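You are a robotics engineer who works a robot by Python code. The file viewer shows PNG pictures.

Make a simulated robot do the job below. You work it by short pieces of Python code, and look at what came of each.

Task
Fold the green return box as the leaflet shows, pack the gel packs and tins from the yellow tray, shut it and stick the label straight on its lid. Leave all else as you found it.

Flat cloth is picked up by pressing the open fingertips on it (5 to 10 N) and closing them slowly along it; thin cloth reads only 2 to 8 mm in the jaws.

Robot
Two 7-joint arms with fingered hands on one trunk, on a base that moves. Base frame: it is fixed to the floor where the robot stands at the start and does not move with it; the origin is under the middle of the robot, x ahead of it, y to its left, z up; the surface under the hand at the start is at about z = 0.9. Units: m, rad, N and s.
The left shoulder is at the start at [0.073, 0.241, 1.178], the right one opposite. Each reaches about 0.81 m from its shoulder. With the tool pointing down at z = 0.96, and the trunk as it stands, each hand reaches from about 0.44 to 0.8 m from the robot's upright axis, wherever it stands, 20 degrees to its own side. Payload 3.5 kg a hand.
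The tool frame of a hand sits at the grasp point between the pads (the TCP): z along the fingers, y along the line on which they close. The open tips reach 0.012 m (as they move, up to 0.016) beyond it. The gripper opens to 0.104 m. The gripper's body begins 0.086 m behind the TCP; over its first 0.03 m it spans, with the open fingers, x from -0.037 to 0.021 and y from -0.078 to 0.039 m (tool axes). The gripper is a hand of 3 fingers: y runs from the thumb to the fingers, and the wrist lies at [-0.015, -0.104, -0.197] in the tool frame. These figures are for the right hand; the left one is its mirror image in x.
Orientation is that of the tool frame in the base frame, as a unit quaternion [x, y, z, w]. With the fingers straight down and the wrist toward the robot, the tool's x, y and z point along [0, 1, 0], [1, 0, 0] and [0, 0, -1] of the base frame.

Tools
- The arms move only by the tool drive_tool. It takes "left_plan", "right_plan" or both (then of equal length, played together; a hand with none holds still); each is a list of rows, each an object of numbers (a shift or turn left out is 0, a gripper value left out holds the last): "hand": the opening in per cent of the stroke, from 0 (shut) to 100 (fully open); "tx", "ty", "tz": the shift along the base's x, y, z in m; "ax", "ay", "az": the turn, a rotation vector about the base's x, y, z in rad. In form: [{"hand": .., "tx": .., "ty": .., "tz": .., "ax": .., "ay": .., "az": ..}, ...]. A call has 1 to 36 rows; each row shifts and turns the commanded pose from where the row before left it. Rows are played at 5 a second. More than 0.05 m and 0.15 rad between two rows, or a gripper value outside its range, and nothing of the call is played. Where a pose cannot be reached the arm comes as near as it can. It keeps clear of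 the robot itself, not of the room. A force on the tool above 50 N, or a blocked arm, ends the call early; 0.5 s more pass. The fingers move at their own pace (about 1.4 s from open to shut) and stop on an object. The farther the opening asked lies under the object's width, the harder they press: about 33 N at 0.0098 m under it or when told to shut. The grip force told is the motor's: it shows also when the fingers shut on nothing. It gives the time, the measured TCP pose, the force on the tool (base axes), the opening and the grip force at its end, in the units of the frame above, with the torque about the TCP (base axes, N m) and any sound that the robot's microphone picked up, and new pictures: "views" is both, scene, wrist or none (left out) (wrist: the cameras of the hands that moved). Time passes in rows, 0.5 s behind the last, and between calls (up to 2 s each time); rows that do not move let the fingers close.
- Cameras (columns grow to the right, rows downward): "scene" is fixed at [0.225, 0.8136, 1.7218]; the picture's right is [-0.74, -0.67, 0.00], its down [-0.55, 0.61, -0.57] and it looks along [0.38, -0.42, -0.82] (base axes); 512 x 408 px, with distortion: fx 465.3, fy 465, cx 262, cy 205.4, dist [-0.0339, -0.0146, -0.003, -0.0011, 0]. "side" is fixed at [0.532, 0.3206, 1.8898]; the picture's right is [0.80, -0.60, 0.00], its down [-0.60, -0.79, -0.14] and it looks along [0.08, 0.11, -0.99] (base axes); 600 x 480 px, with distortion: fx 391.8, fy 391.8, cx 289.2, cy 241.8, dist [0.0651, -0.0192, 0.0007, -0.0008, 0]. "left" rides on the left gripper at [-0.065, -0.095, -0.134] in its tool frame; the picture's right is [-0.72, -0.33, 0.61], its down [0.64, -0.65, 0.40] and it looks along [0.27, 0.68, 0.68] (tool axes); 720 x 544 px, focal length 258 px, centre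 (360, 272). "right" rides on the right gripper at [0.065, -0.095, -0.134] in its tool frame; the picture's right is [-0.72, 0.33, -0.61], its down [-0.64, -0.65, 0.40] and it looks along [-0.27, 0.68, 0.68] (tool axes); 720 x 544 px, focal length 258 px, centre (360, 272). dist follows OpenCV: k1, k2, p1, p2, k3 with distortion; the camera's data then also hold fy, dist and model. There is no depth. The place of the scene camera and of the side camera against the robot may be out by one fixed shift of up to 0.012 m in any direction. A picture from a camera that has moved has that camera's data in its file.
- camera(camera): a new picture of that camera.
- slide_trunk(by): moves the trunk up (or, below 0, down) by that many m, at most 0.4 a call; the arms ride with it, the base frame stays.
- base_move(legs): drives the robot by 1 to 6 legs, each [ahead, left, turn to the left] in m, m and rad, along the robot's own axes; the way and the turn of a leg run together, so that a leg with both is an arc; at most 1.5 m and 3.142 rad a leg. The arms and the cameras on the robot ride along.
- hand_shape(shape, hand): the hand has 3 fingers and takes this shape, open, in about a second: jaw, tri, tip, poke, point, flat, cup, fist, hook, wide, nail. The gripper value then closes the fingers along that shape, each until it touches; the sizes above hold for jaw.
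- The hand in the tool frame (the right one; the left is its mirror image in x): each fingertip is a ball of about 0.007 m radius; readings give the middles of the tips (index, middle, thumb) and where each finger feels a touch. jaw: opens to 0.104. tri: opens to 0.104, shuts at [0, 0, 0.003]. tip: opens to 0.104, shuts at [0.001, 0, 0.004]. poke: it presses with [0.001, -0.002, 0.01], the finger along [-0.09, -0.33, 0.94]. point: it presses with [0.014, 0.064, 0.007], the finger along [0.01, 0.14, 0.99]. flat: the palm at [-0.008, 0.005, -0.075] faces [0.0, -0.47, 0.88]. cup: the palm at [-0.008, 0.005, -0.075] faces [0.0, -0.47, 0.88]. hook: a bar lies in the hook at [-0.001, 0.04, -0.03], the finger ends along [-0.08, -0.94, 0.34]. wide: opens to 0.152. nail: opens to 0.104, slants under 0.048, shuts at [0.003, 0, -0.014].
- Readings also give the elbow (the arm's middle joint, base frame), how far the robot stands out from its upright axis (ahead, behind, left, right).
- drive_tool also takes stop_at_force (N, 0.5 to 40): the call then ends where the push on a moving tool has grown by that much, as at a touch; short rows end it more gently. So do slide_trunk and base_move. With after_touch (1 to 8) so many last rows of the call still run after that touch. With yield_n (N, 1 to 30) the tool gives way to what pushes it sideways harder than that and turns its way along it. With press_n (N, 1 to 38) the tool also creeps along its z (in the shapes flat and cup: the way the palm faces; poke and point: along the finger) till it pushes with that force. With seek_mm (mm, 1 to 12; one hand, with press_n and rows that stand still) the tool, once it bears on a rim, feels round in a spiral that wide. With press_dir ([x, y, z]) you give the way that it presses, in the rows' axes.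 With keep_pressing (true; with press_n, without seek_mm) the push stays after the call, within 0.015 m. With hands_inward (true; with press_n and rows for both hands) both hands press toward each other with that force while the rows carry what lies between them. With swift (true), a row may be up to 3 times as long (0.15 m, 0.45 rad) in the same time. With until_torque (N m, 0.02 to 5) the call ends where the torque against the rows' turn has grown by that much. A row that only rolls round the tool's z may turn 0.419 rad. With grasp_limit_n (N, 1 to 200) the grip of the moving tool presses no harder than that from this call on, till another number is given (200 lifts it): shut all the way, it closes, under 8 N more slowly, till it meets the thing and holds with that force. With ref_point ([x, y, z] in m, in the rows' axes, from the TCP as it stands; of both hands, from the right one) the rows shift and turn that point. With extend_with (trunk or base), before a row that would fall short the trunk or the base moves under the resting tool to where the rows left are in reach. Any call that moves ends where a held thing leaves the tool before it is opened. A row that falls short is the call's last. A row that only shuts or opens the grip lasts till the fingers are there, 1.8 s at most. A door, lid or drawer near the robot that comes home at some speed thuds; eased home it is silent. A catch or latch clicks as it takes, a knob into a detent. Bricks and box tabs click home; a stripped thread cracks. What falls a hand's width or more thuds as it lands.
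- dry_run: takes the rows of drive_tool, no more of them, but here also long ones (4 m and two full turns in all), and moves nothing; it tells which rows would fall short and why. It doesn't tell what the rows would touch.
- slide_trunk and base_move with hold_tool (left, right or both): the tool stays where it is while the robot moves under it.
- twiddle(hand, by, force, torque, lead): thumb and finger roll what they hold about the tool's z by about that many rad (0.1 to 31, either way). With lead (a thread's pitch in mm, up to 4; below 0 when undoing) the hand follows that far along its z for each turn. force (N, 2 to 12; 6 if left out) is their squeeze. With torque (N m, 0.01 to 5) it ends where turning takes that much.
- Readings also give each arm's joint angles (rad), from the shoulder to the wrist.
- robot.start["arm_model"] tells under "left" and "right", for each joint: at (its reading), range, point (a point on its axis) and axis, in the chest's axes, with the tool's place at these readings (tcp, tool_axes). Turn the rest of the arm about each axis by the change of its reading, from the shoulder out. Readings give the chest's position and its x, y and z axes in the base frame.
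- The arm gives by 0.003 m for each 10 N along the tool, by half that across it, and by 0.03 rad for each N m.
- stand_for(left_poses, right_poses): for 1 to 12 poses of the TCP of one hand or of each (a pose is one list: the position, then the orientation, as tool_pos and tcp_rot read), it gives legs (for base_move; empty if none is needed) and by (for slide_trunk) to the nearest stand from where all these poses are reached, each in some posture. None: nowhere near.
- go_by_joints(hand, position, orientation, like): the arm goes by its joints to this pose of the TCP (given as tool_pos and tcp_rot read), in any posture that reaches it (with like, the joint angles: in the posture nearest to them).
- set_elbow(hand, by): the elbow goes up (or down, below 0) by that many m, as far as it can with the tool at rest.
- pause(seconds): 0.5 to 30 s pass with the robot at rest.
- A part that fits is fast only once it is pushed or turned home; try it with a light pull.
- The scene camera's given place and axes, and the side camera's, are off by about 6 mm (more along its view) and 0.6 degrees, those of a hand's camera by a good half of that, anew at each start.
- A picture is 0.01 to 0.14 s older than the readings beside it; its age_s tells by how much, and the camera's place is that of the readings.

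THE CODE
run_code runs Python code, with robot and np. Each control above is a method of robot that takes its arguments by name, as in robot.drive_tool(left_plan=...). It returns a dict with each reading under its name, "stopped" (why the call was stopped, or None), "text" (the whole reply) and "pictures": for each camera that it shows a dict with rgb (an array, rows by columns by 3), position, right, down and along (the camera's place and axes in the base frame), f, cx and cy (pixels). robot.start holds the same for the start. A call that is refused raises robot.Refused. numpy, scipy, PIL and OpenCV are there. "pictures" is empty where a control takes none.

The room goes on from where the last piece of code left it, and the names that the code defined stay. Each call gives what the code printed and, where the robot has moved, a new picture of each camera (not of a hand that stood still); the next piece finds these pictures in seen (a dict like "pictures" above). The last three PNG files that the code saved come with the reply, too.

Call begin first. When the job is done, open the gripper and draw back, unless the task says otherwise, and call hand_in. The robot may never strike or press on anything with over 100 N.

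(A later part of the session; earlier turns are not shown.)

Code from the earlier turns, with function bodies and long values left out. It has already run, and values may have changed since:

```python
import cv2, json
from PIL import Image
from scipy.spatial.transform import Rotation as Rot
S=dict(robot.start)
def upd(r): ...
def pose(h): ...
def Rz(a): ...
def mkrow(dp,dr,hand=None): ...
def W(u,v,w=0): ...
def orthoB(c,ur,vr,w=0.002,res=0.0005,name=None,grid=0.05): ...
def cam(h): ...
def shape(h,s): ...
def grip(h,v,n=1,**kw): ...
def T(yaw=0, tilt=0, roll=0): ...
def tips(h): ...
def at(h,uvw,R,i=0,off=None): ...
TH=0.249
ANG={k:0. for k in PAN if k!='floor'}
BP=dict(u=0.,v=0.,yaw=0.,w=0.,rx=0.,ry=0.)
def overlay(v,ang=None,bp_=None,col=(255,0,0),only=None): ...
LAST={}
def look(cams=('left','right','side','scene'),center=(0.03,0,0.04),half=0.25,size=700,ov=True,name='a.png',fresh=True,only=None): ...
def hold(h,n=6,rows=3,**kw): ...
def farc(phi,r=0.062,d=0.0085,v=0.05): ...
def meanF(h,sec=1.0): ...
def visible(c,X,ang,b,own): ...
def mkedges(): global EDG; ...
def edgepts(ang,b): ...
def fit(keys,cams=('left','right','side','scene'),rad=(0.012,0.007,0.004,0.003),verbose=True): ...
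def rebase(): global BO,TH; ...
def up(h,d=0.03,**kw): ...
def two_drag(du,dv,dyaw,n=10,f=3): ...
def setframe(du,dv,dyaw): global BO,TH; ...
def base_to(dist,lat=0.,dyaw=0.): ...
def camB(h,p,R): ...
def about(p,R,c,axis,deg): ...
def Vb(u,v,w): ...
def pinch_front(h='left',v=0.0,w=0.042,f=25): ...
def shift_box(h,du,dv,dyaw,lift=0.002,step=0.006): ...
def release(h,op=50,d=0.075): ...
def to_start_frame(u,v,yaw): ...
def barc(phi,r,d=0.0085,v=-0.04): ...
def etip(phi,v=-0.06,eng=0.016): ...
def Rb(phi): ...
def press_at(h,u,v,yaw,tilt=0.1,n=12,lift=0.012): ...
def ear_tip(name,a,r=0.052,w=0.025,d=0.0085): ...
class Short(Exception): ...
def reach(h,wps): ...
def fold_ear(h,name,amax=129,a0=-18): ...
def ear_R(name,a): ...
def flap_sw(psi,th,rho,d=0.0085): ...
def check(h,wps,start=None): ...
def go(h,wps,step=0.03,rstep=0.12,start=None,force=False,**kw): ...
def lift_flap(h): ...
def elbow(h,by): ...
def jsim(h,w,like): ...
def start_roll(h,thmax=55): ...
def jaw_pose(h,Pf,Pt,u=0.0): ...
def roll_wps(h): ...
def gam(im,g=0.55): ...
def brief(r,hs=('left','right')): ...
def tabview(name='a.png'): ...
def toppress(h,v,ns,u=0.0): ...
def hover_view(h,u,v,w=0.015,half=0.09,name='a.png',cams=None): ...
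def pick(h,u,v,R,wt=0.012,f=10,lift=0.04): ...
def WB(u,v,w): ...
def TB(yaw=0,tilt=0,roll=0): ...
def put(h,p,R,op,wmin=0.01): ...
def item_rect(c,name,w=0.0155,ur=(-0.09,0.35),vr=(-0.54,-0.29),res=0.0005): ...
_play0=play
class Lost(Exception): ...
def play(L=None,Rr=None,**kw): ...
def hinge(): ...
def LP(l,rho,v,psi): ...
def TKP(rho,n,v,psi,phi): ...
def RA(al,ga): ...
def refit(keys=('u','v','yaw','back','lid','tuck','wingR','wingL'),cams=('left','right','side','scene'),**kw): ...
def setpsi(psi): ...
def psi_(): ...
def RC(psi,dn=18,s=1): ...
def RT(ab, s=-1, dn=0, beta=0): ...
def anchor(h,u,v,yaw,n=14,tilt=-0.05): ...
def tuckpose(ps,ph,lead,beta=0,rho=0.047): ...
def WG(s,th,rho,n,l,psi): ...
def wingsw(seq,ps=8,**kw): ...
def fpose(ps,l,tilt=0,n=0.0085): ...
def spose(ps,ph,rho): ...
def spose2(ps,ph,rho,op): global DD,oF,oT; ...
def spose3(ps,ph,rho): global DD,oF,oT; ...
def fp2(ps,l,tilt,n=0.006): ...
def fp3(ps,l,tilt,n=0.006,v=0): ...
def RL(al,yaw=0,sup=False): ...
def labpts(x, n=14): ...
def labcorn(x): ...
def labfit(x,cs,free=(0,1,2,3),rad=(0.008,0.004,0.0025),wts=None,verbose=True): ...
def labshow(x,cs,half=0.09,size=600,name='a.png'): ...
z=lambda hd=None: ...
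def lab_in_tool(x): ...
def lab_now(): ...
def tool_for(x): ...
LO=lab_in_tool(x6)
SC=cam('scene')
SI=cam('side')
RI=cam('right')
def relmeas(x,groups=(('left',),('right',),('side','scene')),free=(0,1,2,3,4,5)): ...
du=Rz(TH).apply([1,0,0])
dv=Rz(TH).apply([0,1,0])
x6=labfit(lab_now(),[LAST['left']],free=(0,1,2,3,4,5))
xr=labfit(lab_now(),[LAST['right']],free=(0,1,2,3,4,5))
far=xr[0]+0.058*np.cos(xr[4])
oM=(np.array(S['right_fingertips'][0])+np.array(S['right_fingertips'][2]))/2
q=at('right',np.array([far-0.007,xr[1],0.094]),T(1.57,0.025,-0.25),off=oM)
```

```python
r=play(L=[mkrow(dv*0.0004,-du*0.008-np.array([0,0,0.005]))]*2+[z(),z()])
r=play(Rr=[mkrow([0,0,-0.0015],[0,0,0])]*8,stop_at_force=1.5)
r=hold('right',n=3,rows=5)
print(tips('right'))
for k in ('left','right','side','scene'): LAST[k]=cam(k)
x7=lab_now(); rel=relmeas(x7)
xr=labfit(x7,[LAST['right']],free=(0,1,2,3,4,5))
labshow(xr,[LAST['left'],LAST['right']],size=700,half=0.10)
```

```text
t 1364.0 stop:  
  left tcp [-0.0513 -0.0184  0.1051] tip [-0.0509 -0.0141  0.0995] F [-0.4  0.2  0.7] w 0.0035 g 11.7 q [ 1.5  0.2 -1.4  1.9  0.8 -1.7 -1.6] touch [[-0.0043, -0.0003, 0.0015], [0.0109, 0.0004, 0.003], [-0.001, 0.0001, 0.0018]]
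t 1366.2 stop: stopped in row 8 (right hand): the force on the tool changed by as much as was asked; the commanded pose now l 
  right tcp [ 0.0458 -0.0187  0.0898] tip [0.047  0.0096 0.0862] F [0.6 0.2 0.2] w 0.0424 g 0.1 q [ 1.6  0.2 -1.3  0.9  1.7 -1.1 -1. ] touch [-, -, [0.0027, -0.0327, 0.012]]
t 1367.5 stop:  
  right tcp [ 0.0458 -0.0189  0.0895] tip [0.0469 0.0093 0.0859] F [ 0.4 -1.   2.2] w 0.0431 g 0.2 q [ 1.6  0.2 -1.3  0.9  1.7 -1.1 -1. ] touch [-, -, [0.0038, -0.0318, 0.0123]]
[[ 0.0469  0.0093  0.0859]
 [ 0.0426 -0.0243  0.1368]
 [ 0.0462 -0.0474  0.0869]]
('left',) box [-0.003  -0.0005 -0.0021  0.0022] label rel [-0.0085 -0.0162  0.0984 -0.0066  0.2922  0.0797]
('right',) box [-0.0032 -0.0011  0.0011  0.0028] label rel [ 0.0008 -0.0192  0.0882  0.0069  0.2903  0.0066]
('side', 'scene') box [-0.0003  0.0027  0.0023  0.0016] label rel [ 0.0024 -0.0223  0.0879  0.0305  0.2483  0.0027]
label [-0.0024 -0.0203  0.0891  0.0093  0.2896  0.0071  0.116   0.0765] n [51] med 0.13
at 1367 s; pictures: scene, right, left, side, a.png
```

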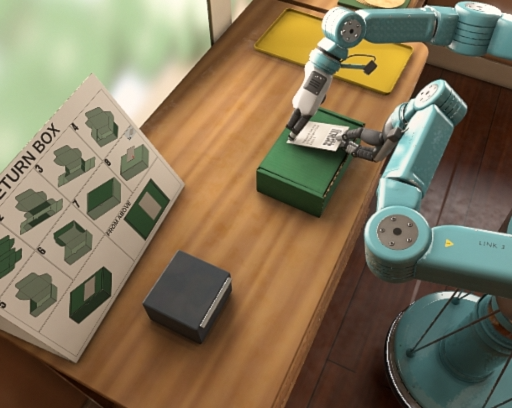

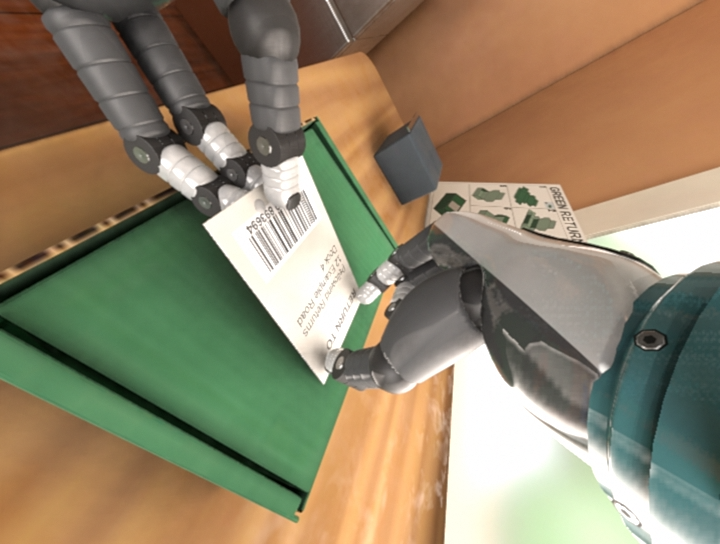

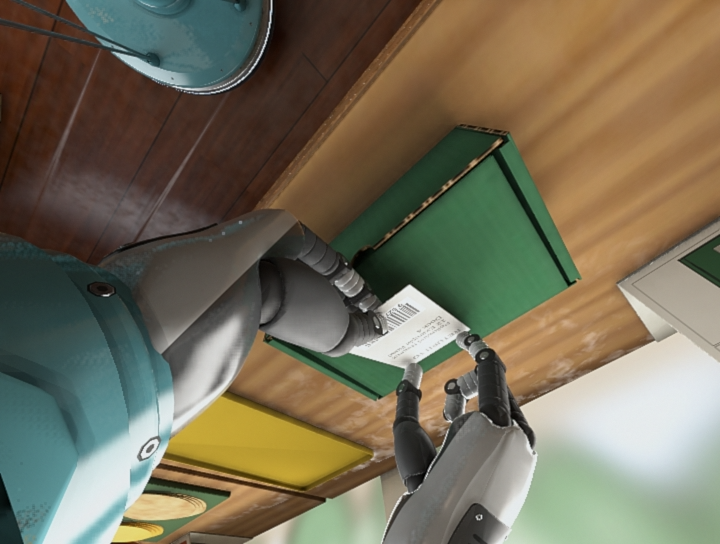

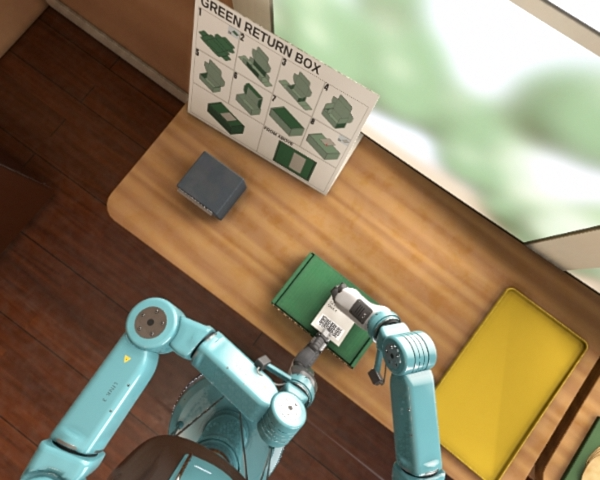

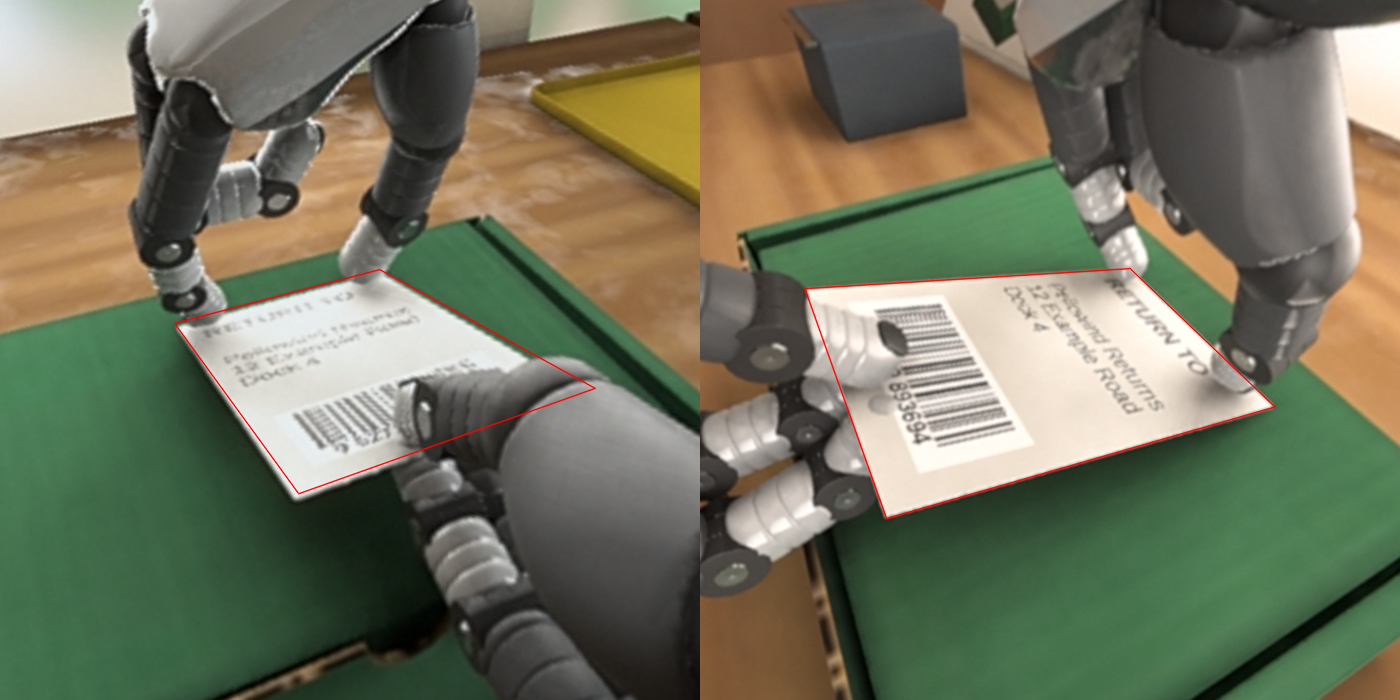

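```python
r=play(Rr=[mkrow([0,0,0],-du*0.008)]*3+[z()]*3,press_n=4,keep_pressing=True,press_dir=[0,0,-1])
print(tips('right'))
r=_play0([mkrow([0,0,0.002],[0,0,0],9),mkrow([0,0,0.002],[0,0,0],9),z(),z()],None)
print(tips('left'))
r=_play0([mkrow(-du*0.002,[0,0,0])]*10+[mkrow(-du*0.005+[0,0,0.001],[0,0,0])]*4+[z(),z()],None,stop_at_force=4)
brief(r)
for k in ('left','right','side','scene'): LAST[k]=cam(k)
x8=np.array([-0.003,-0.02,0.0745,0.005,0,0,0.116,0.0765])
rel=relmeas(x8,free=(0,1,2,3))
labshow(x8,[LAST['left'],LAST['right']],size=700,half=0.10)
```

```text
t 1368.8 stop:  
  right tcp [ 0.0455 -0.0185  0.0894] tip [0.0467 0.0097 0.0852] F [1.4 0.1 3.5] w 0.0416 g 0.0 q [ 1.6  0.2 -1.3  0.9  1.7 -1.1 -1. ] touch [[0.0026, 0.0297, 0.0128], -, [0.0022, -0.0337, 0.0128]]
[[ 0.0467  0.0097  0.0852]
 [ 0.042  -0.0228  0.1368]
 [ 0.047  -0.0478  0.086 ]]
t 1370.1 stop:  
  left tcp [-0.0516 -0.0203  0.1077] tip [-0.0532 -0.016   0.0987] F [-1.  -0.5 -0.3] w 0.0081 g 0.1 q [ 1.5  0.2 -1.4  1.9  0.8 -1.7 -1.6]  
[[-0.0532 -0.016   0.0987]
 [-0.0509 -0.0318  0.0977]
 [-0.047  -0.0192  0.1157]]
t 1374.5 stop:  
  left tcp [-0.0922 -0.0198  0.1135] tip [-0.0917 -0.0148  0.1004] F [-0.1  0.2  0.3] w 0.0107 g 0.2 q [ 1.5  0.2 -1.4  2.   0.8 -1.8 -1.5]  
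t 1374.5 stop:  
  left tcp [-0.0922 -0.0198  0.1135] tip [-0.0917 -0.0148  0.1004] F [-0.1  0.2  0.3] w 0.0107 g 0.2 q [ 1.5  0.2 -1.4  2.   0.8 -1.8 -1.5]  
  right tcp [ 0.045  -0.0183  0.0862] tip [0.0452 0.0098 0.0835] F [-0.3 -0.3  5.3] w 0.0416 g 0.2 q [ 1.6  0.2 -1.3  0.9  1.7 -1.1 -1. ] touch [-, -, [0.0023, -0.0325, 0.0124]]
('left',) box [-0.0061  0.0014  0.001  -0.0026] label rel [ 0.0115 -0.0216  0.07   -0.0141  0.      0.    ]
('right',) box [-0.0029 -0.0001  0.0003 -0.0009] label rel [-0.0031 -0.0183  0.0707  0.0004  0.      0.    ]
('side', 'scene') box [-0.0004  0.0029  0.0023  0.0021] label rel [-0.0027 -0.0225  0.07   -0.0179  0.      0.    ]
at 1375 s; pictures: scene, left, side, a.png
```

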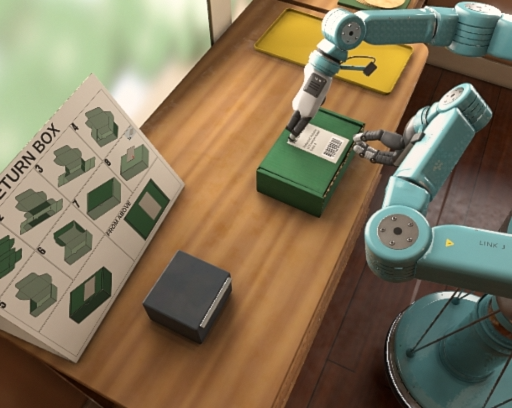

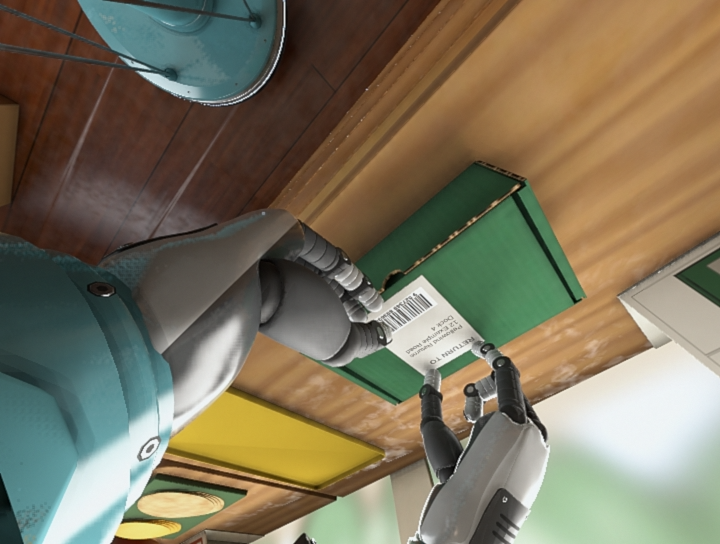

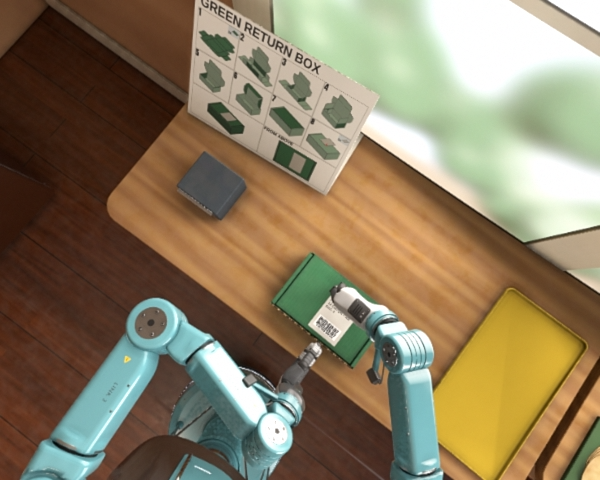

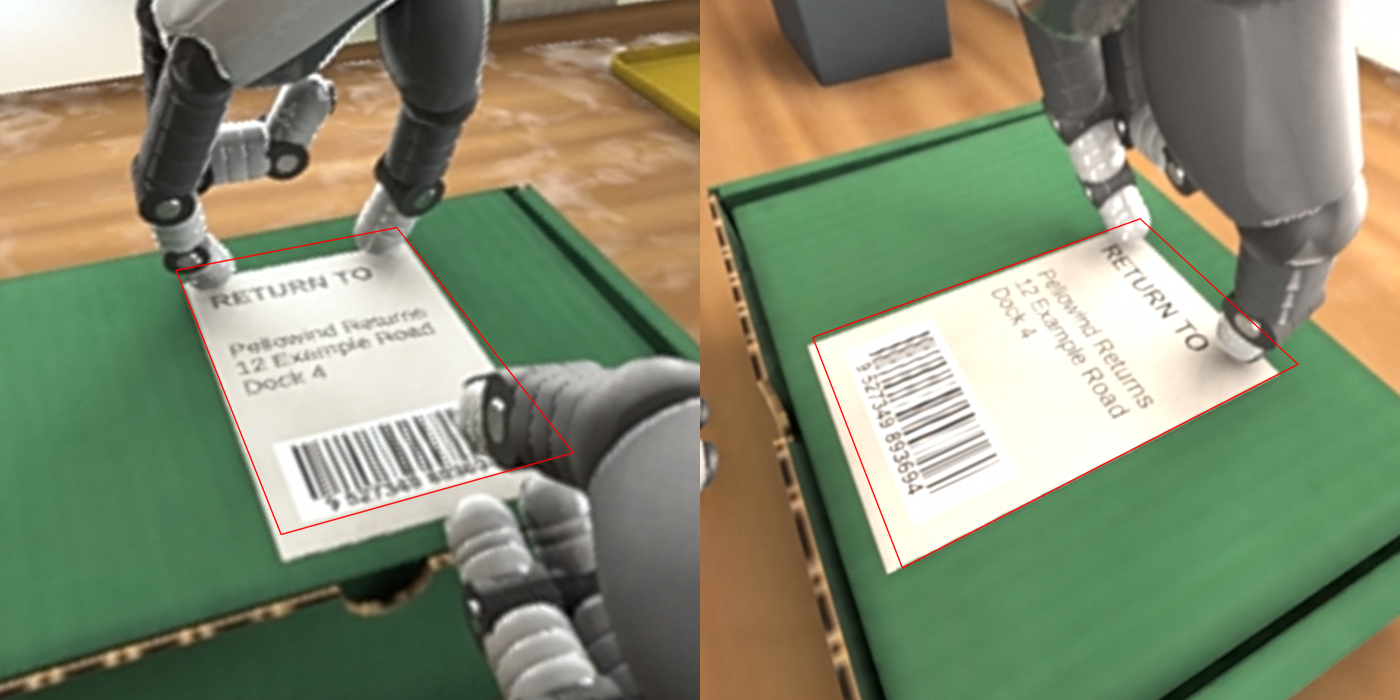

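```python
p,R=pose('left')
go('left',[(p-du*0.03+dv*0.02+[0,0,0.02],R),(W(-0.13,0.14,0.16),R)],step=0.02)
r=play(Rr=[mkrow([0,0,0.002],[0,0,0])]*3+[mkrow([0,0,0.01],[0,0,0])]*4+[z()])
for k in ('left','right','side','scene'): LAST[k]=cam(k)
x8=np.array([-0.006,-0.02,0.073,0.0,-0.02,0,0.116,0.0765])
rel=relmeas(x8,free=(0,1,2,3))
xr=labfit(x8,[LAST['right']],free=(0,1,2,3,4,5))
ims=[orthoB(LAST[k],(-0.10,0.10),(-0.14,0.14),w=0.074,res=0.0004,grid=0.02) for k in ('right','side')]
Image.fromarray(np.hstack(ims)).save('a.png')
```

```text
t 1377.2 stop:  
  left tcp [-0.1297  0.1398  0.1595] tip [-0.1292  0.1447  0.1464] F [-0.3 -0.7  0. ] w 0.0107 g 0.2 q [ 1.7  0.8 -1.4  2.5  1.  -1.6 -1.6]  
t 1378.9 stop:  
  right tcp [ 0.0451 -0.0166  0.1304] tip [0.0458 0.0118 0.1264] F [-0.5 -0.3  0.2] w 0.0409 g 0.0 q [ 1.7  0.1 -1.3  0.9  1.7 -1.2 -1. ]  
('left',) box [-0.0025  0.0017 -0.0025 -0.0144] label rel [-0.0042 -0.02    0.0717 -0.0059 -0.02    0.    ]
('right',) box [-0.0036  0.0001  0.0006 -0.0001] label rel [-0.0032 -0.0177  0.0688 -0.0072 -0.02    0.    ]
('side', 'scene') box [-0.0005  0.0027  0.0024  0.0006] label rel [-0.003  -0.0226  0.0694 -0.0144 -0.02    0.    ]
label [-0.0069 -0.0172  0.0688 -0.0081 -0.0295  0.0261  0.116   0.0765] n [56] med 0.13
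at 1379 s; pictures: scene, right, left, side, a.png
```

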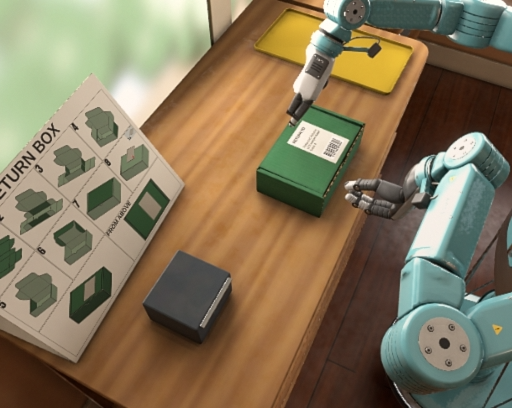

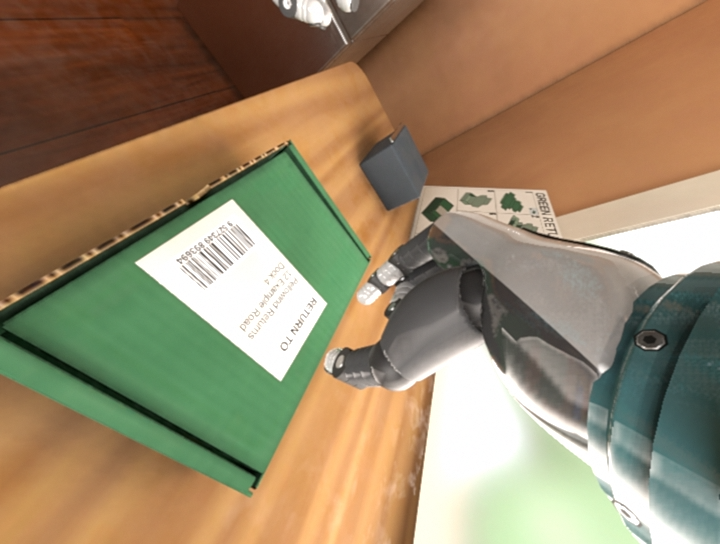

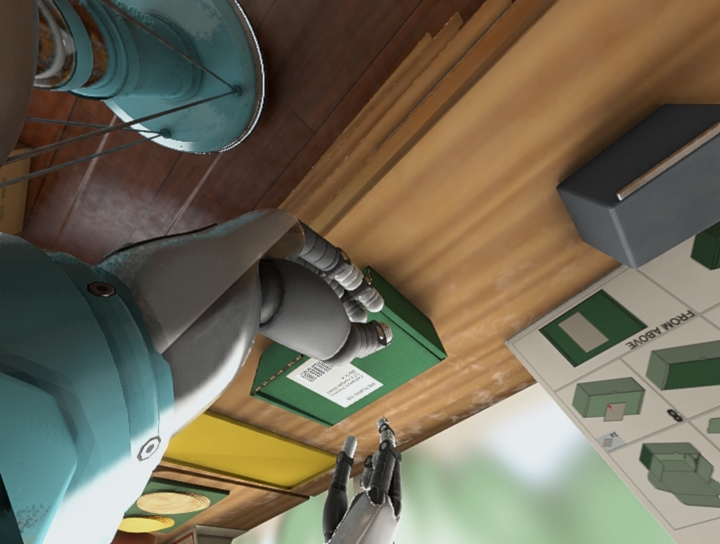

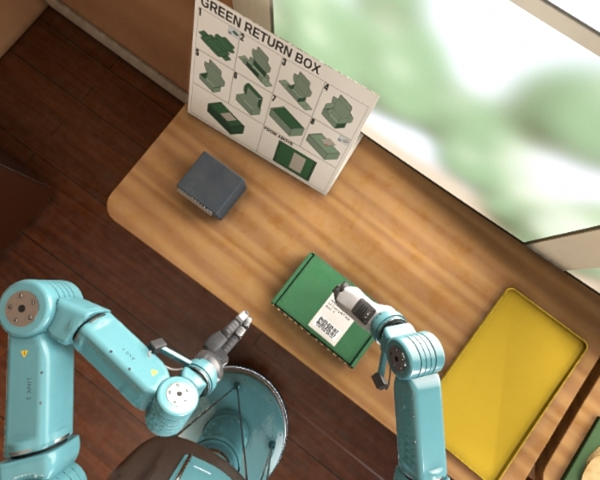

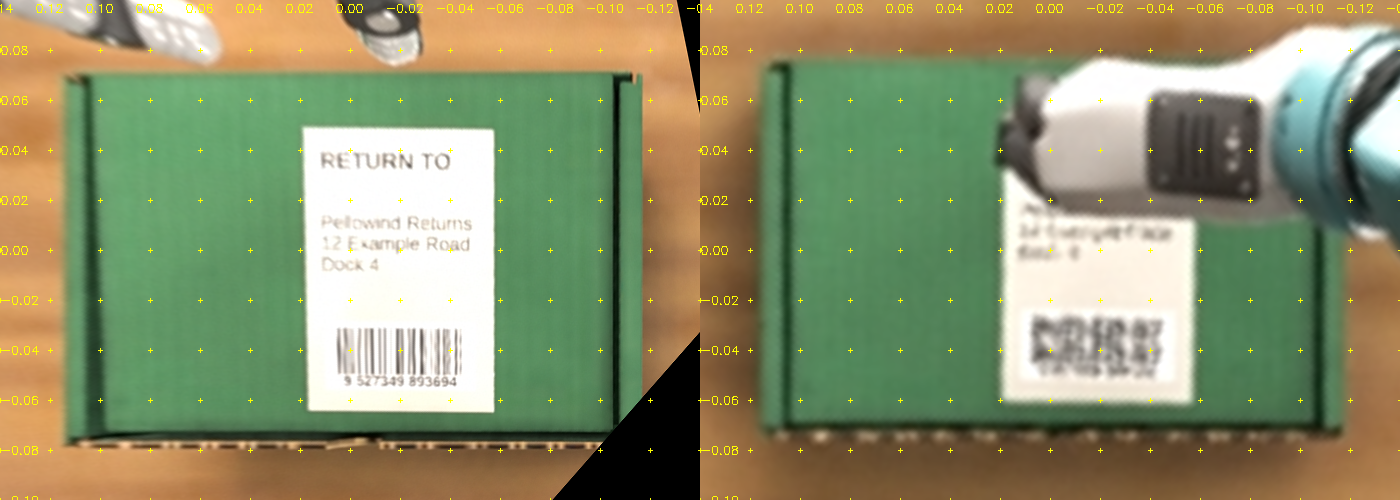

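```python
oM=(np.array(S['right_fingertips'][0])+np.array(S['right_fingertips'][2]))/2
RH=T(1.57,0.0,-0.25)
def presslab(u,v=-0.019,n=12,rows=10):
    go('right',[at('right',np.array([u,v,0.09]),RH,off=oM)],step=0.015,quiet=True)
    play(Rr=[mkrow([0,0,-0.0015],[0,0,0])]*10,stop_at_force=2,quiet=True)
    r=play(Rr=[z()]*rows,press_n=n,press_dir=[0,0,-1])
    print('heard' in r and r['heard'])
    play(Rr=[mkrow([0,0,0.003],[0,0,0])]*2+[mkrow([0,0,0.005],[0,0,0])]*2,quiet=True)
for u in (-0.006,-0.048,0.036):
    presslab(u,rows=14)
```

```text
t 1382.5 stop: stopped in row 8 (right hand): the force on the tool changed by as much as was asked; the commanded pose now l 
  right tcp [-0.0068 -0.0202  0.0854] tip [-0.0059  0.0082  0.0813] F [ 0.2 -0.9  1.2] w 0.0415 g 0.1 q [ 1.6  0.3 -1.3  1.3  1.6 -1.1 -0.7] touch [[0.003, 0.03, 0.0127], -, -]
t 1385.5 stop:  
  right tcp [-0.0087 -0.0222  0.0833] tip [-0.0078  0.0062  0.0794] F [-0.8 -1.6 11.8] w 0.0412 g 0.1 q [ 1.6  0.3 -1.3  1.3  1.6 -1.  -0.7] touch [[0.0029, 0.0297, 0.012], -, [0.0031, -0.0322, 0.0116]]
False
t 1390.3 stop: stopped in row 10 (right hand): the force on the tool changed by as much as was asked; the commanded pose now  
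  right tcp [-0.0506 -0.0182  0.0824] tip [-0.0496  0.0102  0.0784] F [-0.  -0.1  1. ] w 0.0424 g 0.0 q [ 1.5  0.4 -1.3  1.5  1.5 -1.  -0.5]  
t 1393.4 stop:  
  right tcp [-0.0505 -0.0186  0.0822] tip [-0.0495  0.0098  0.0782] F [-0.1 -0.5 10.2] w 0.0443 g 0.0 q [ 1.5  0.4 -1.3  1.5  1.5 -1.  -0.5] touch [[0.0042, 0.0297, 0.0114], -, [0.0049, -0.0322, 0.0108]]
False
t 1398.4 stop: stopped in row 8 (right hand): the force on the tool changed by as much as was asked; the commanded pose now l 
  right tcp [ 0.035  -0.0194  0.086 ] tip [0.036 0.009 0.082] F [-0.6  0.6  0.5] w 0.0423 g 0.1 q [ 1.6  0.2 -1.3  1.   1.6 -1.1 -0.9] touch [-, -, [0.004, -0.0319, 0.0115]]
t 1401.7 stop:  
  right tcp [ 0.0349 -0.0174  0.0853] tip [0.0359 0.011  0.0814] F [ 0.5 -0.6 12.6] w 0.0412 g 0.0 q [ 1.6  0.2 -1.3  1.   1.6 -1.1 -0.9] touch [[0.0023, 0.0303, 0.012], -, [0.0031, -0.0327, 0.0123]]
False
at 1403 s; pictures: scene, right, side
```

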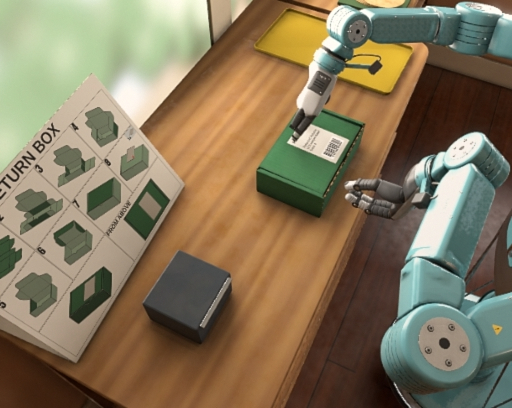

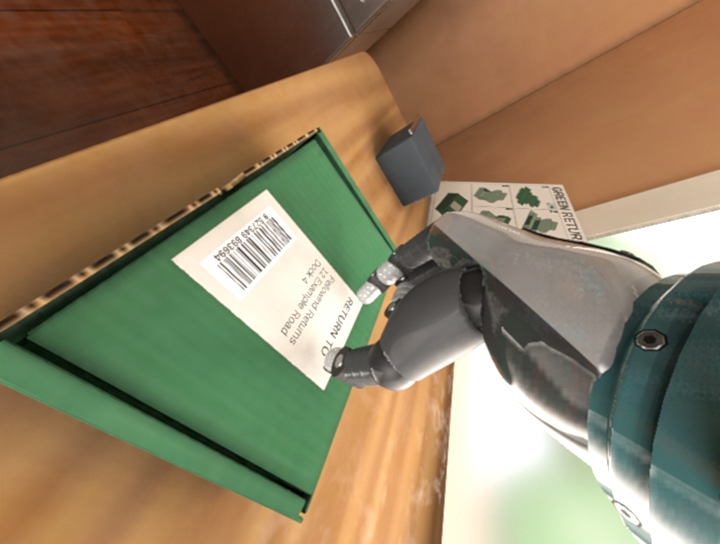

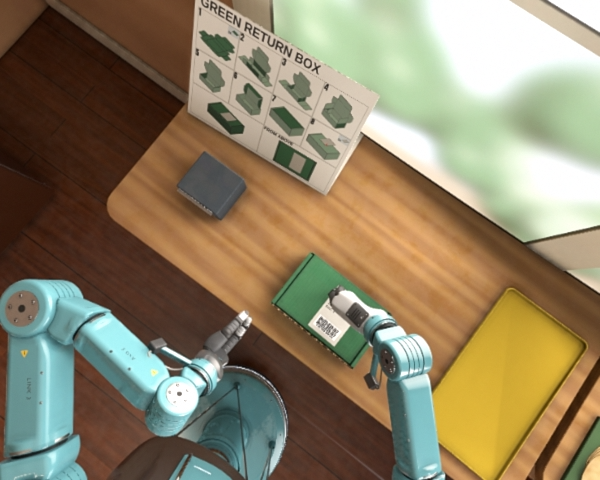

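```python
def meas_at():
    go('right',[at('right',np.array([0.04,-0.019,0.125]),RH,off=oM)],step=0.015,quiet=True)
    for k in ('right','side','scene'): LAST[k]=cam(k)
    return relmeas(np.array([-0.006,-0.02,0.071,-0.008,-0.025,0,0.116,0.0765]),groups=(('right',),('side','scene')),free=(0,1,2,3,4,5))
m0=meas_at()
grip('right',8)
for u in (-0.006,-0.04,0.03): presslab(u,rows=10)
grip('right',36)
go('right',[at('right',np.array([-0.03,-0.019,0.09]),RH,off=oM)],step=0.015,quiet=True)
play(Rr=[mkrow([0,0,-0.0015],[0,0,0])]*10,stop_at_force=2,quiet=True)
r=play(Rr=[z()]*4+[mkrow(du*0.002,[0,0,0])]*3,press_n=4,press_dir=[0,0,-1])
play(Rr=[mkrow([0,0,0.003],[0,0,0])]*2+[mkrow([0,0,0.005],[0,0,0])]*2,quiet=True)
m1=meas_at()
```

```text
('right',) box [-0.0033  0.0004  0.0015  0.001 ] label rel [-0.0031 -0.0174  0.0686 -0.0086 -0.0295  0.0278]
('side', 'scene') box [-0.0003  0.0028  0.0023  0.0022] label rel [-0.0032 -0.0229  0.0692 -0.0288  0.0095 -0.0035]
t 1408.9 stop: stopped in row 9 (right hand): the force on the tool changed by as much as was asked; the commanded pose now l 
  right tcp [-0.0074 -0.0205  0.0852] tip [-0.0072 -0.0096  0.0812] F [-0.2  0.1  1.2] w 0.0078 g 0.0 q [ 1.5  0.3 -1.3  1.3  1.5 -1.1 -0.7] touch [[0.0042, 0.0132, 0.0123], -, [0.0026, -0.0148, 0.0124]]
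t 1411.4 stop:  
  right tcp [-0.0084 -0.0198  0.0839] tip [-0.0078 -0.0106  0.0798] F [-1.5 -1.5 13.4] w 0.0068 g 0.0 q [ 1.5  0.3 -1.3  1.3  1.5 -1.1 -0.7] touch [[0.0042, 0.0109, 0.0124], -, [0.0031, -0.0151, 0.0121]]
False
t 1415.9 stop: stopped in row 8 (right hand): the force on the tool changed by as much as was asked; the commanded pose now l 
  right tcp [-0.0431 -0.019   0.0837] tip [-0.0425 -0.0083  0.08  ] F [0.  0.5 0.4] w 0.0096 g 0.0 q [ 1.5  0.4 -1.3  1.5  1.5 -1.1 -0.5] touch [[0.0029, 0.013, 0.0126], -, -]
t 1418.4 stop:  
  right tcp [-0.0421 -0.0187  0.0827] tip [-0.042  -0.009   0.0782] F [-1.7 -0.8 11.1] w 0.0071 g 0.0 q [ 1.5  0.4 -1.3  1.5  1.5 -1.1 -0.5] touch [[0.0029, 0.0124, 0.0112], -, [0.0022, -0.0158, 0.012]]
False
t 1423.0 stop: stopped in row 8 (right hand): the force on the tool changed by as much as was asked; the commanded pose now l 
  right tcp [ 0.028  -0.0217  0.0865] tip [ 0.0283 -0.0109  0.0825] F [-0.2 -0.   0.3] w 0.0095 g 0.0 q [ 1.5  0.2 -1.2  1.1  1.6 -1.1 -0.9]  
t 1425.5 stop:  
  right tcp [ 0.0276 -0.0212  0.0861] tip [ 0.028  -0.0104  0.0821] F [-0.2 -0.9 11.8] w 0.0075 g 0.0 q [ 1.5  0.2 -1.2  1.1  1.5 -1.1 -0.8] touch [[0.0021, 0.0128, 0.0124], -, [0.002, -0.0165, 0.0126]]
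False
t 1431.1 stop: stopped in row 9 (right hand): the force on the tool changed by as much as was asked; the commanded pose now l 
  right tcp [-0.0301 -0.0195  0.0836] tip [-0.0289  0.0045  0.0792] F [-0.6  1.1  0.7] w 0.037 g 0.1 q [ 1.5  0.3 -1.2  1.5  1.4 -1.1 -0.6] touch [-, -, [0.0029, -0.0304, 0.0114]]
t 1433.0 stop:  
  right tcp [-0.0269 -0.018   0.083 ] tip [-0.0261  0.0079  0.0789] F [-1.9 -0.2  5.5] w 0.0378 g 0.0 q [ 1.5  0.3 -1.2  1.4  1.5 -1.1 -0.6] touch [[0.0031, 0.0283, 0.0121], -, [0.0049, -0.0313, 0.0118]]
('right',) box [-0.0033 -0.0011  0.0028  0.0012] label rel [-0.0026 -0.0174  0.0684 -0.0089 -0.026   0.0239]
('side', 'scene') box [-0.0003  0.0028  0.0025  0.0019] label rel [-0.0031 -0.0228  0.0692 -0.0238  0.0019 -0.0043]
at 1435 s; pictures: scene, right, side
```

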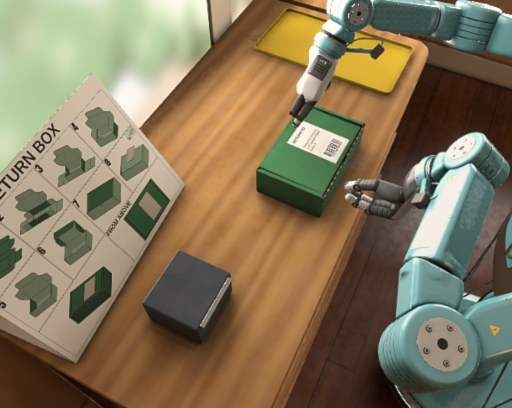

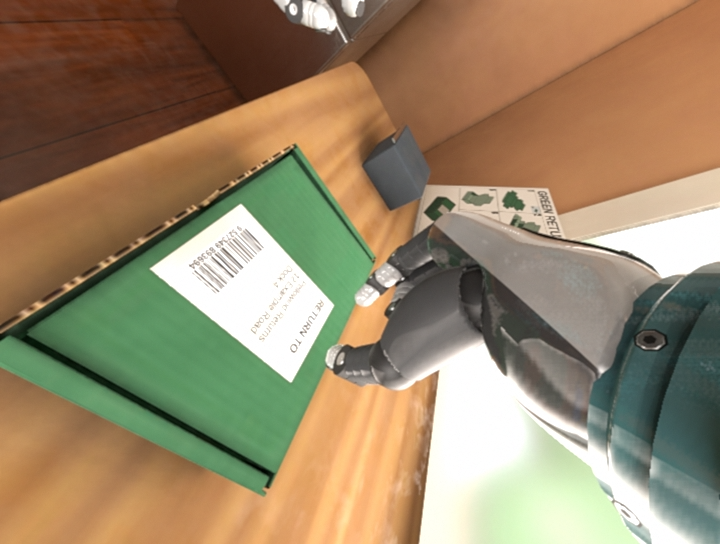

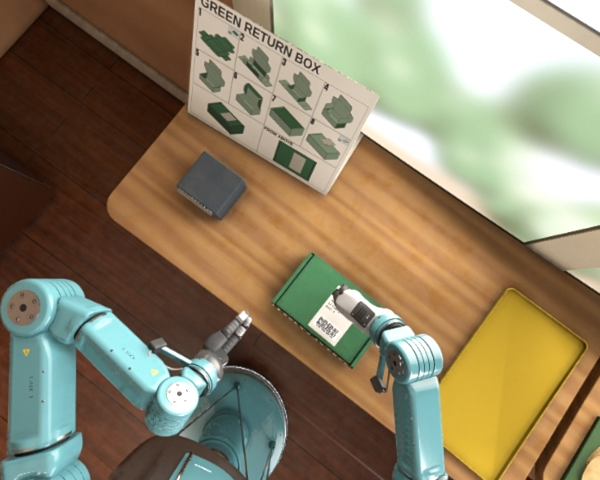

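```python
go('right',[at('right',np.array([-0.03,-0.019,0.09]),RH,off=oM)],step=0.015,quiet=True)
play(Rr=[mkrow([0,0,-0.0015],[0,0,0])]*10,stop_at_force=2,quiet=True)
r=play(Rr=[z()]*4+[mkrow(du*0.0015,[0,0,0])]*7,press_n=4,press_dir=[0,0,-1])
play(Rr=[mkrow([0,0,0.003],[0,0,0])]*2+[mkrow([0,0,0.005],[0,0,0])]*2,quiet=True)
m1=meas_at()
```

```text
t 1439.2 stop: stopped in row 8 (right hand): the force on the tool changed by as much as was asked; the commanded pose now l 
  right tcp [-0.0309 -0.0201  0.085 ] tip [-0.03    0.0058  0.081 ] F [ 0.2 -1.1  0.7] w 0.0375 g 0.1 q [ 1.5  0.3 -1.2  1.5  1.4 -1.1 -0.6] touch [[0.0034, 0.0284, 0.0117], -, -]
t 1441.9 stop:  
  right tcp [-0.022  -0.0181  0.0823] tip [-0.0213  0.0078  0.0783] F [-0.8  0.2  2.2] w 0.0379 g 0.2 q [ 1.5  0.3 -1.2  1.4  1.5 -1.1 -0.6] touch [[0.0027, 0.0279, 0.0115], -, [0.0026, -0.0299, 0.0117]]
('right',) box [-0.0029 -0.0001  0.0022  0.0008] label rel [-0.003  -0.0174  0.0687 -0.0085 -0.0277  0.0214]
('side', 'scene') box [-0.0003  0.0029  0.0024  0.0023] label rel [-0.0032 -0.0229  0.0693 -0.0247  0.0037 -0.0055]
at 1445 s; pictures: scene, side
```

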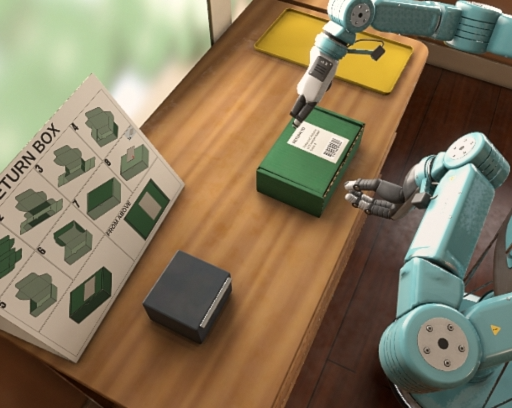

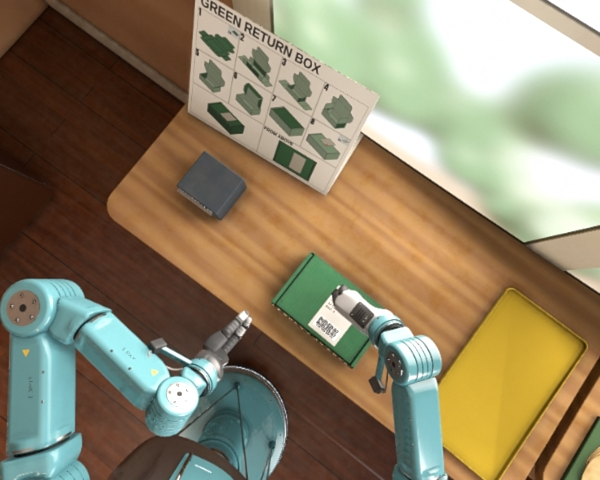

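```python
go('right',[at('right',np.array([-0.052,-0.019,0.09]),RH,off=oM)],step=0.015,quiet=True)
play(Rr=[mkrow([0,0,-0.0015],[0,0,0])]*10,stop_at_force=2,quiet=True)
r=play(Rr=[z()]*4+[mkrow(du*0.003+[0,0,0.0001],[0,0,0])]*31,press_n=7,press_dir=[0,0,-1])
play(Rr=[mkrow([0,0,0.003],[0,0,0])]*2+[mkrow([0,0,0.005],[0,0,0])]*2,quiet=True)
m1=meas_at()
go('right',[(W(0.02,-0.1,0.19),T(1.2,0,-0.2)),(W(-0.05,-0.2,0.2),T(0.7,0))],step=0.02)
shape('right','jaw'); grip('right',100)
for k in ('left','right','side','scene'): LAST[k]=cam(k)
refit(keys=('u','v','yaw','back','lid'),cams=('right','side','scene'),rad=(0.005,0.003))
look(center=(0,0,0.05),half=0.17,ov=False)
```

```text
t 1449.1 stop: stopped in row 10 (right hand): the force on the tool changed by as much as was asked; the commanded pose now  
  right tcp [-0.0538 -0.0189  0.0832] tip [-0.053  0.007  0.079] F [0.6 0.2 0.6] w 0.0394 g 0.0 q [ 1.5  0.4 -1.2  1.6  1.4 -1.1 -0.5] touch [[0.0032, 0.0285, 0.0119], -, -]
t 1456.5 stop:  
  right tcp [ 0.0374 -0.0159  0.086 ] tip [0.0381 0.0096 0.0825] F [-1.8 -0.6  7.1] w 0.0378 g 0.0 q [ 1.5  0.2 -1.2  1.   1.5 -1.2 -0.9] touch [[0.0024, 0.0267, 0.0124], -, [0.0033, -0.0298, 0.0123]]
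('right',) box [-0.0038 -0.0002  0.0008  0.0004] label rel [-0.0031 -0.0174  0.0686 -0.0082 -0.0287  0.0265]
('side', 'scene') box [-0.0002  0.0028  0.0024  0.0015] label rel [-0.0031 -0.0229  0.0692 -0.0257  0.0039 -0.0054]
t 1461.9 stop:  
  right tcp [-0.0493 -0.2006  0.1984] tip [-0.0296 -0.1836  0.1942] F [ 0.2  0.5 -0.5] w 0.0387 g 0.1 q [ 1.6  0.8 -1.   1.8  1.4 -1.4  0.3]  
fit {'u': -0.0005, 'v': 0.0007, 'yaw': 0.0017, 'back': 89.0, 'lid': 92.9} n 783 med 0.49
psi 91.9
at 1463 s; pictures: scene, right, side, a.png
```

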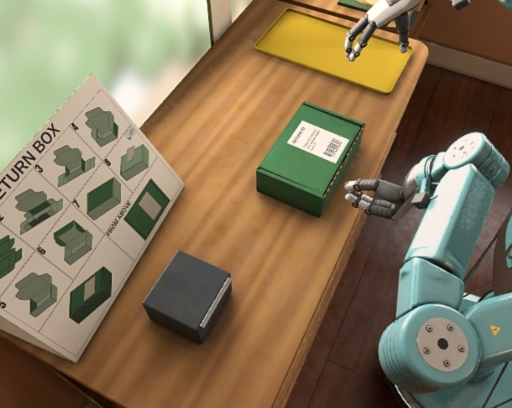

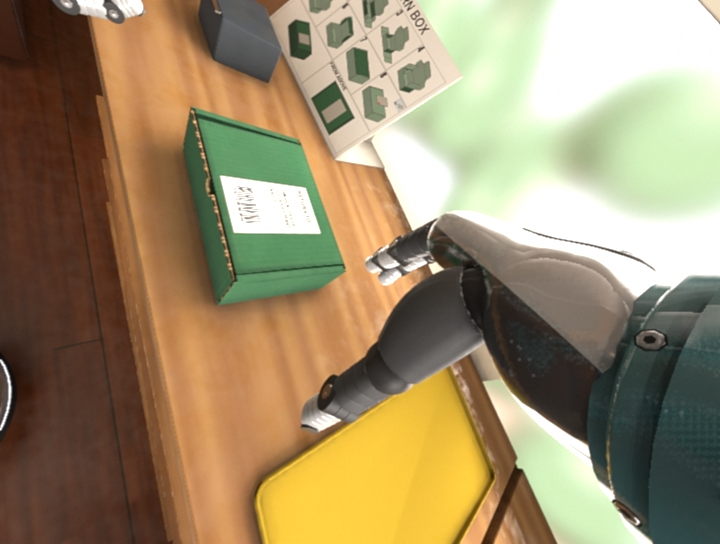

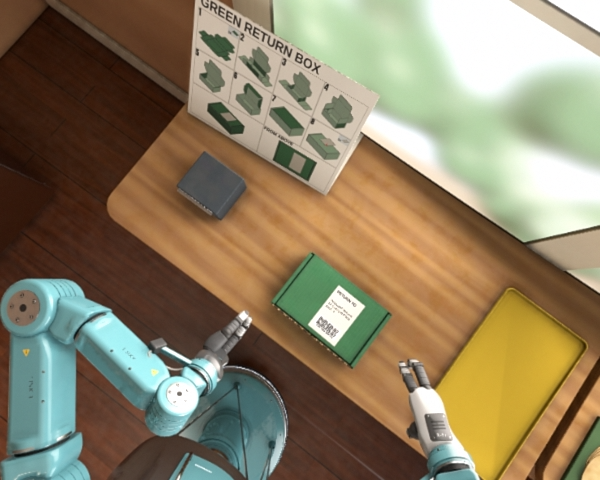

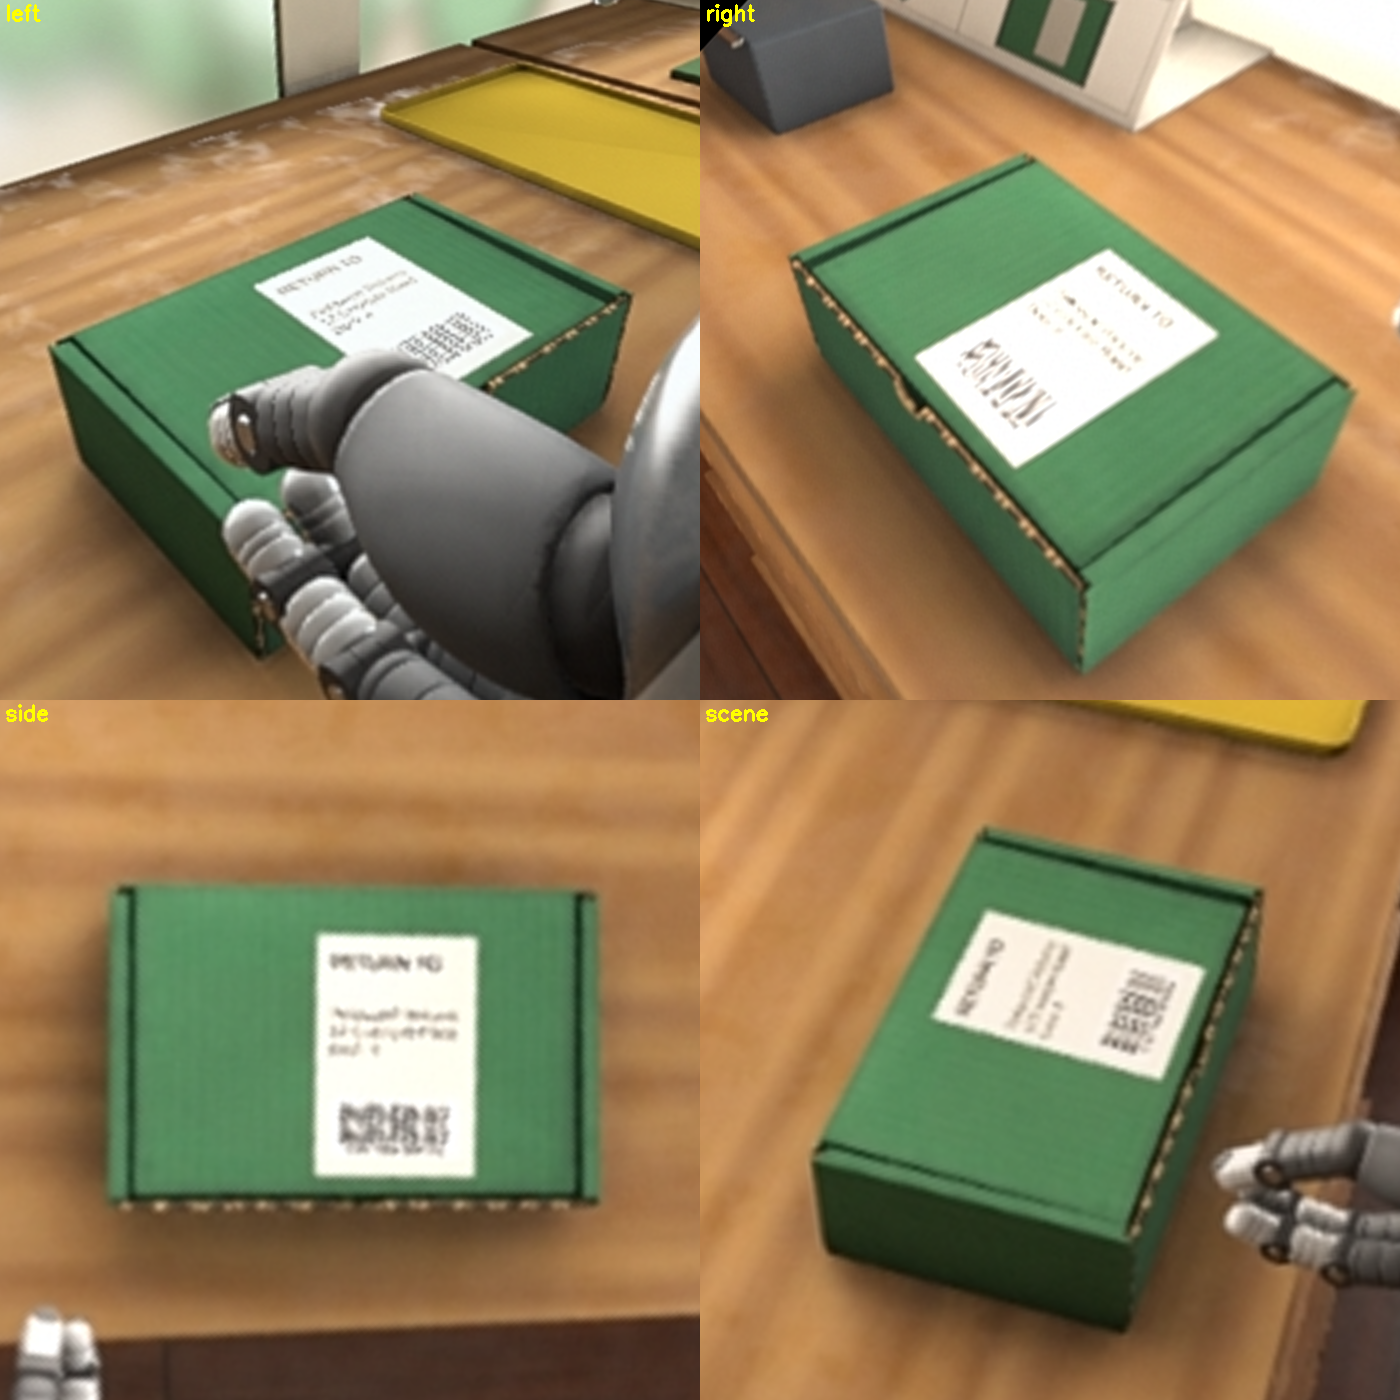

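```python
p,R=pose('left')
go('left',[(p+dv*0.06+[0,0,0.04],R)],step=0.02)
grip('left',100)
r=upd(robot.base_move(legs=[[-0.18,0,0]])); brief(r)
r=upd(robot.pause(seconds=15)); brief(r)
for k in ('side','scene'): LAST[k]=cam(k)
rel=relmeas(np.array([-0.004,-0.02,0.071,-0.008,-0.025,0,0.116,0.0765]),groups=(('side',),('side','scene')),free=(0,1,3))
fit(['u','v','yaw','back','lid'],cams=('side','scene'),rad=(0.005,0.003))
P0=robot.start['pictures']
a=np.hstack([P0['side']['rgb'],LAST['side']['rgb']]); b=np.hstack([P0['scene']['rgb'],LAST['scene']['rgb']])
b=cv2.resize(b,(a.shape[1],int(b.shape[0]*a.shape[1]/b.shape[1])))
Image.fromarray(np.vstack([a,b])).save('a.png')
```

```text
t 1464.4 stop:  
  left tcp [-0.1318  0.2003  0.1991] tip [-0.1313  0.2053  0.186 ] F [ 0.4  0.2 -0.1] w 0.0107 g 0.0 q [ 1.8  1.1 -1.3  2.5  1.3 -1.6 -1.8]  
t 1467.7 stop:  
  left tcp [-0.3114  0.1942  0.2011] tip [-0.3247  0.1964  0.143 ] F [-0.1 -0.2  0.7] w 0.104 g 0.0 q [ 1.8  1.1 -1.3  2.5  1.2 -1.6 -1.8]  
  right tcp [-0.2294 -0.2058  0.1981] tip [-0.1892 -0.164   0.1955] F [0.7 0.  0.5] w 0.0984 g 0.1 q [ 1.6  0.8 -1.   1.8  1.4 -1.4  0.3]  
t 1482.7 stop:  
  left tcp [-0.3114  0.1942  0.2007] tip [-0.3248  0.1964  0.1426] F [-0.4  0.8 -0.3] w 0.104 g 0.1 q [ 1.8  1.1 -1.3  2.5  1.2 -1.6 -1.8]  
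  right tcp [-0.2295 -0.2058  0.1977] tip [-0.1893 -0.1639  0.1951] F [ 0.4 -0.   0. ] w 0.0984 g 0.1 q [ 1.6  0.8 -1.   1.8  1.4 -1.4  0.3]  
('side',) box [-0.      0.0031  0.015   0.0024] label rel [-0.0034 -0.0228  0.056  -0.0133 -0.025   0.    ]
('side', 'scene') box [-0.0002  0.0027  0.0035  0.0026] label rel [-0.0032 -0.0228  0.0675 -0.014  -0.025   0.    ]
fit {'u': 0.0001, 'v': 0.0019, 'yaw': 0.0018, 'back': 89.1, 'lid': 90.9} n 550 med 0.41
at 1483 s; pictures: scene, right, left, side, a.png
```

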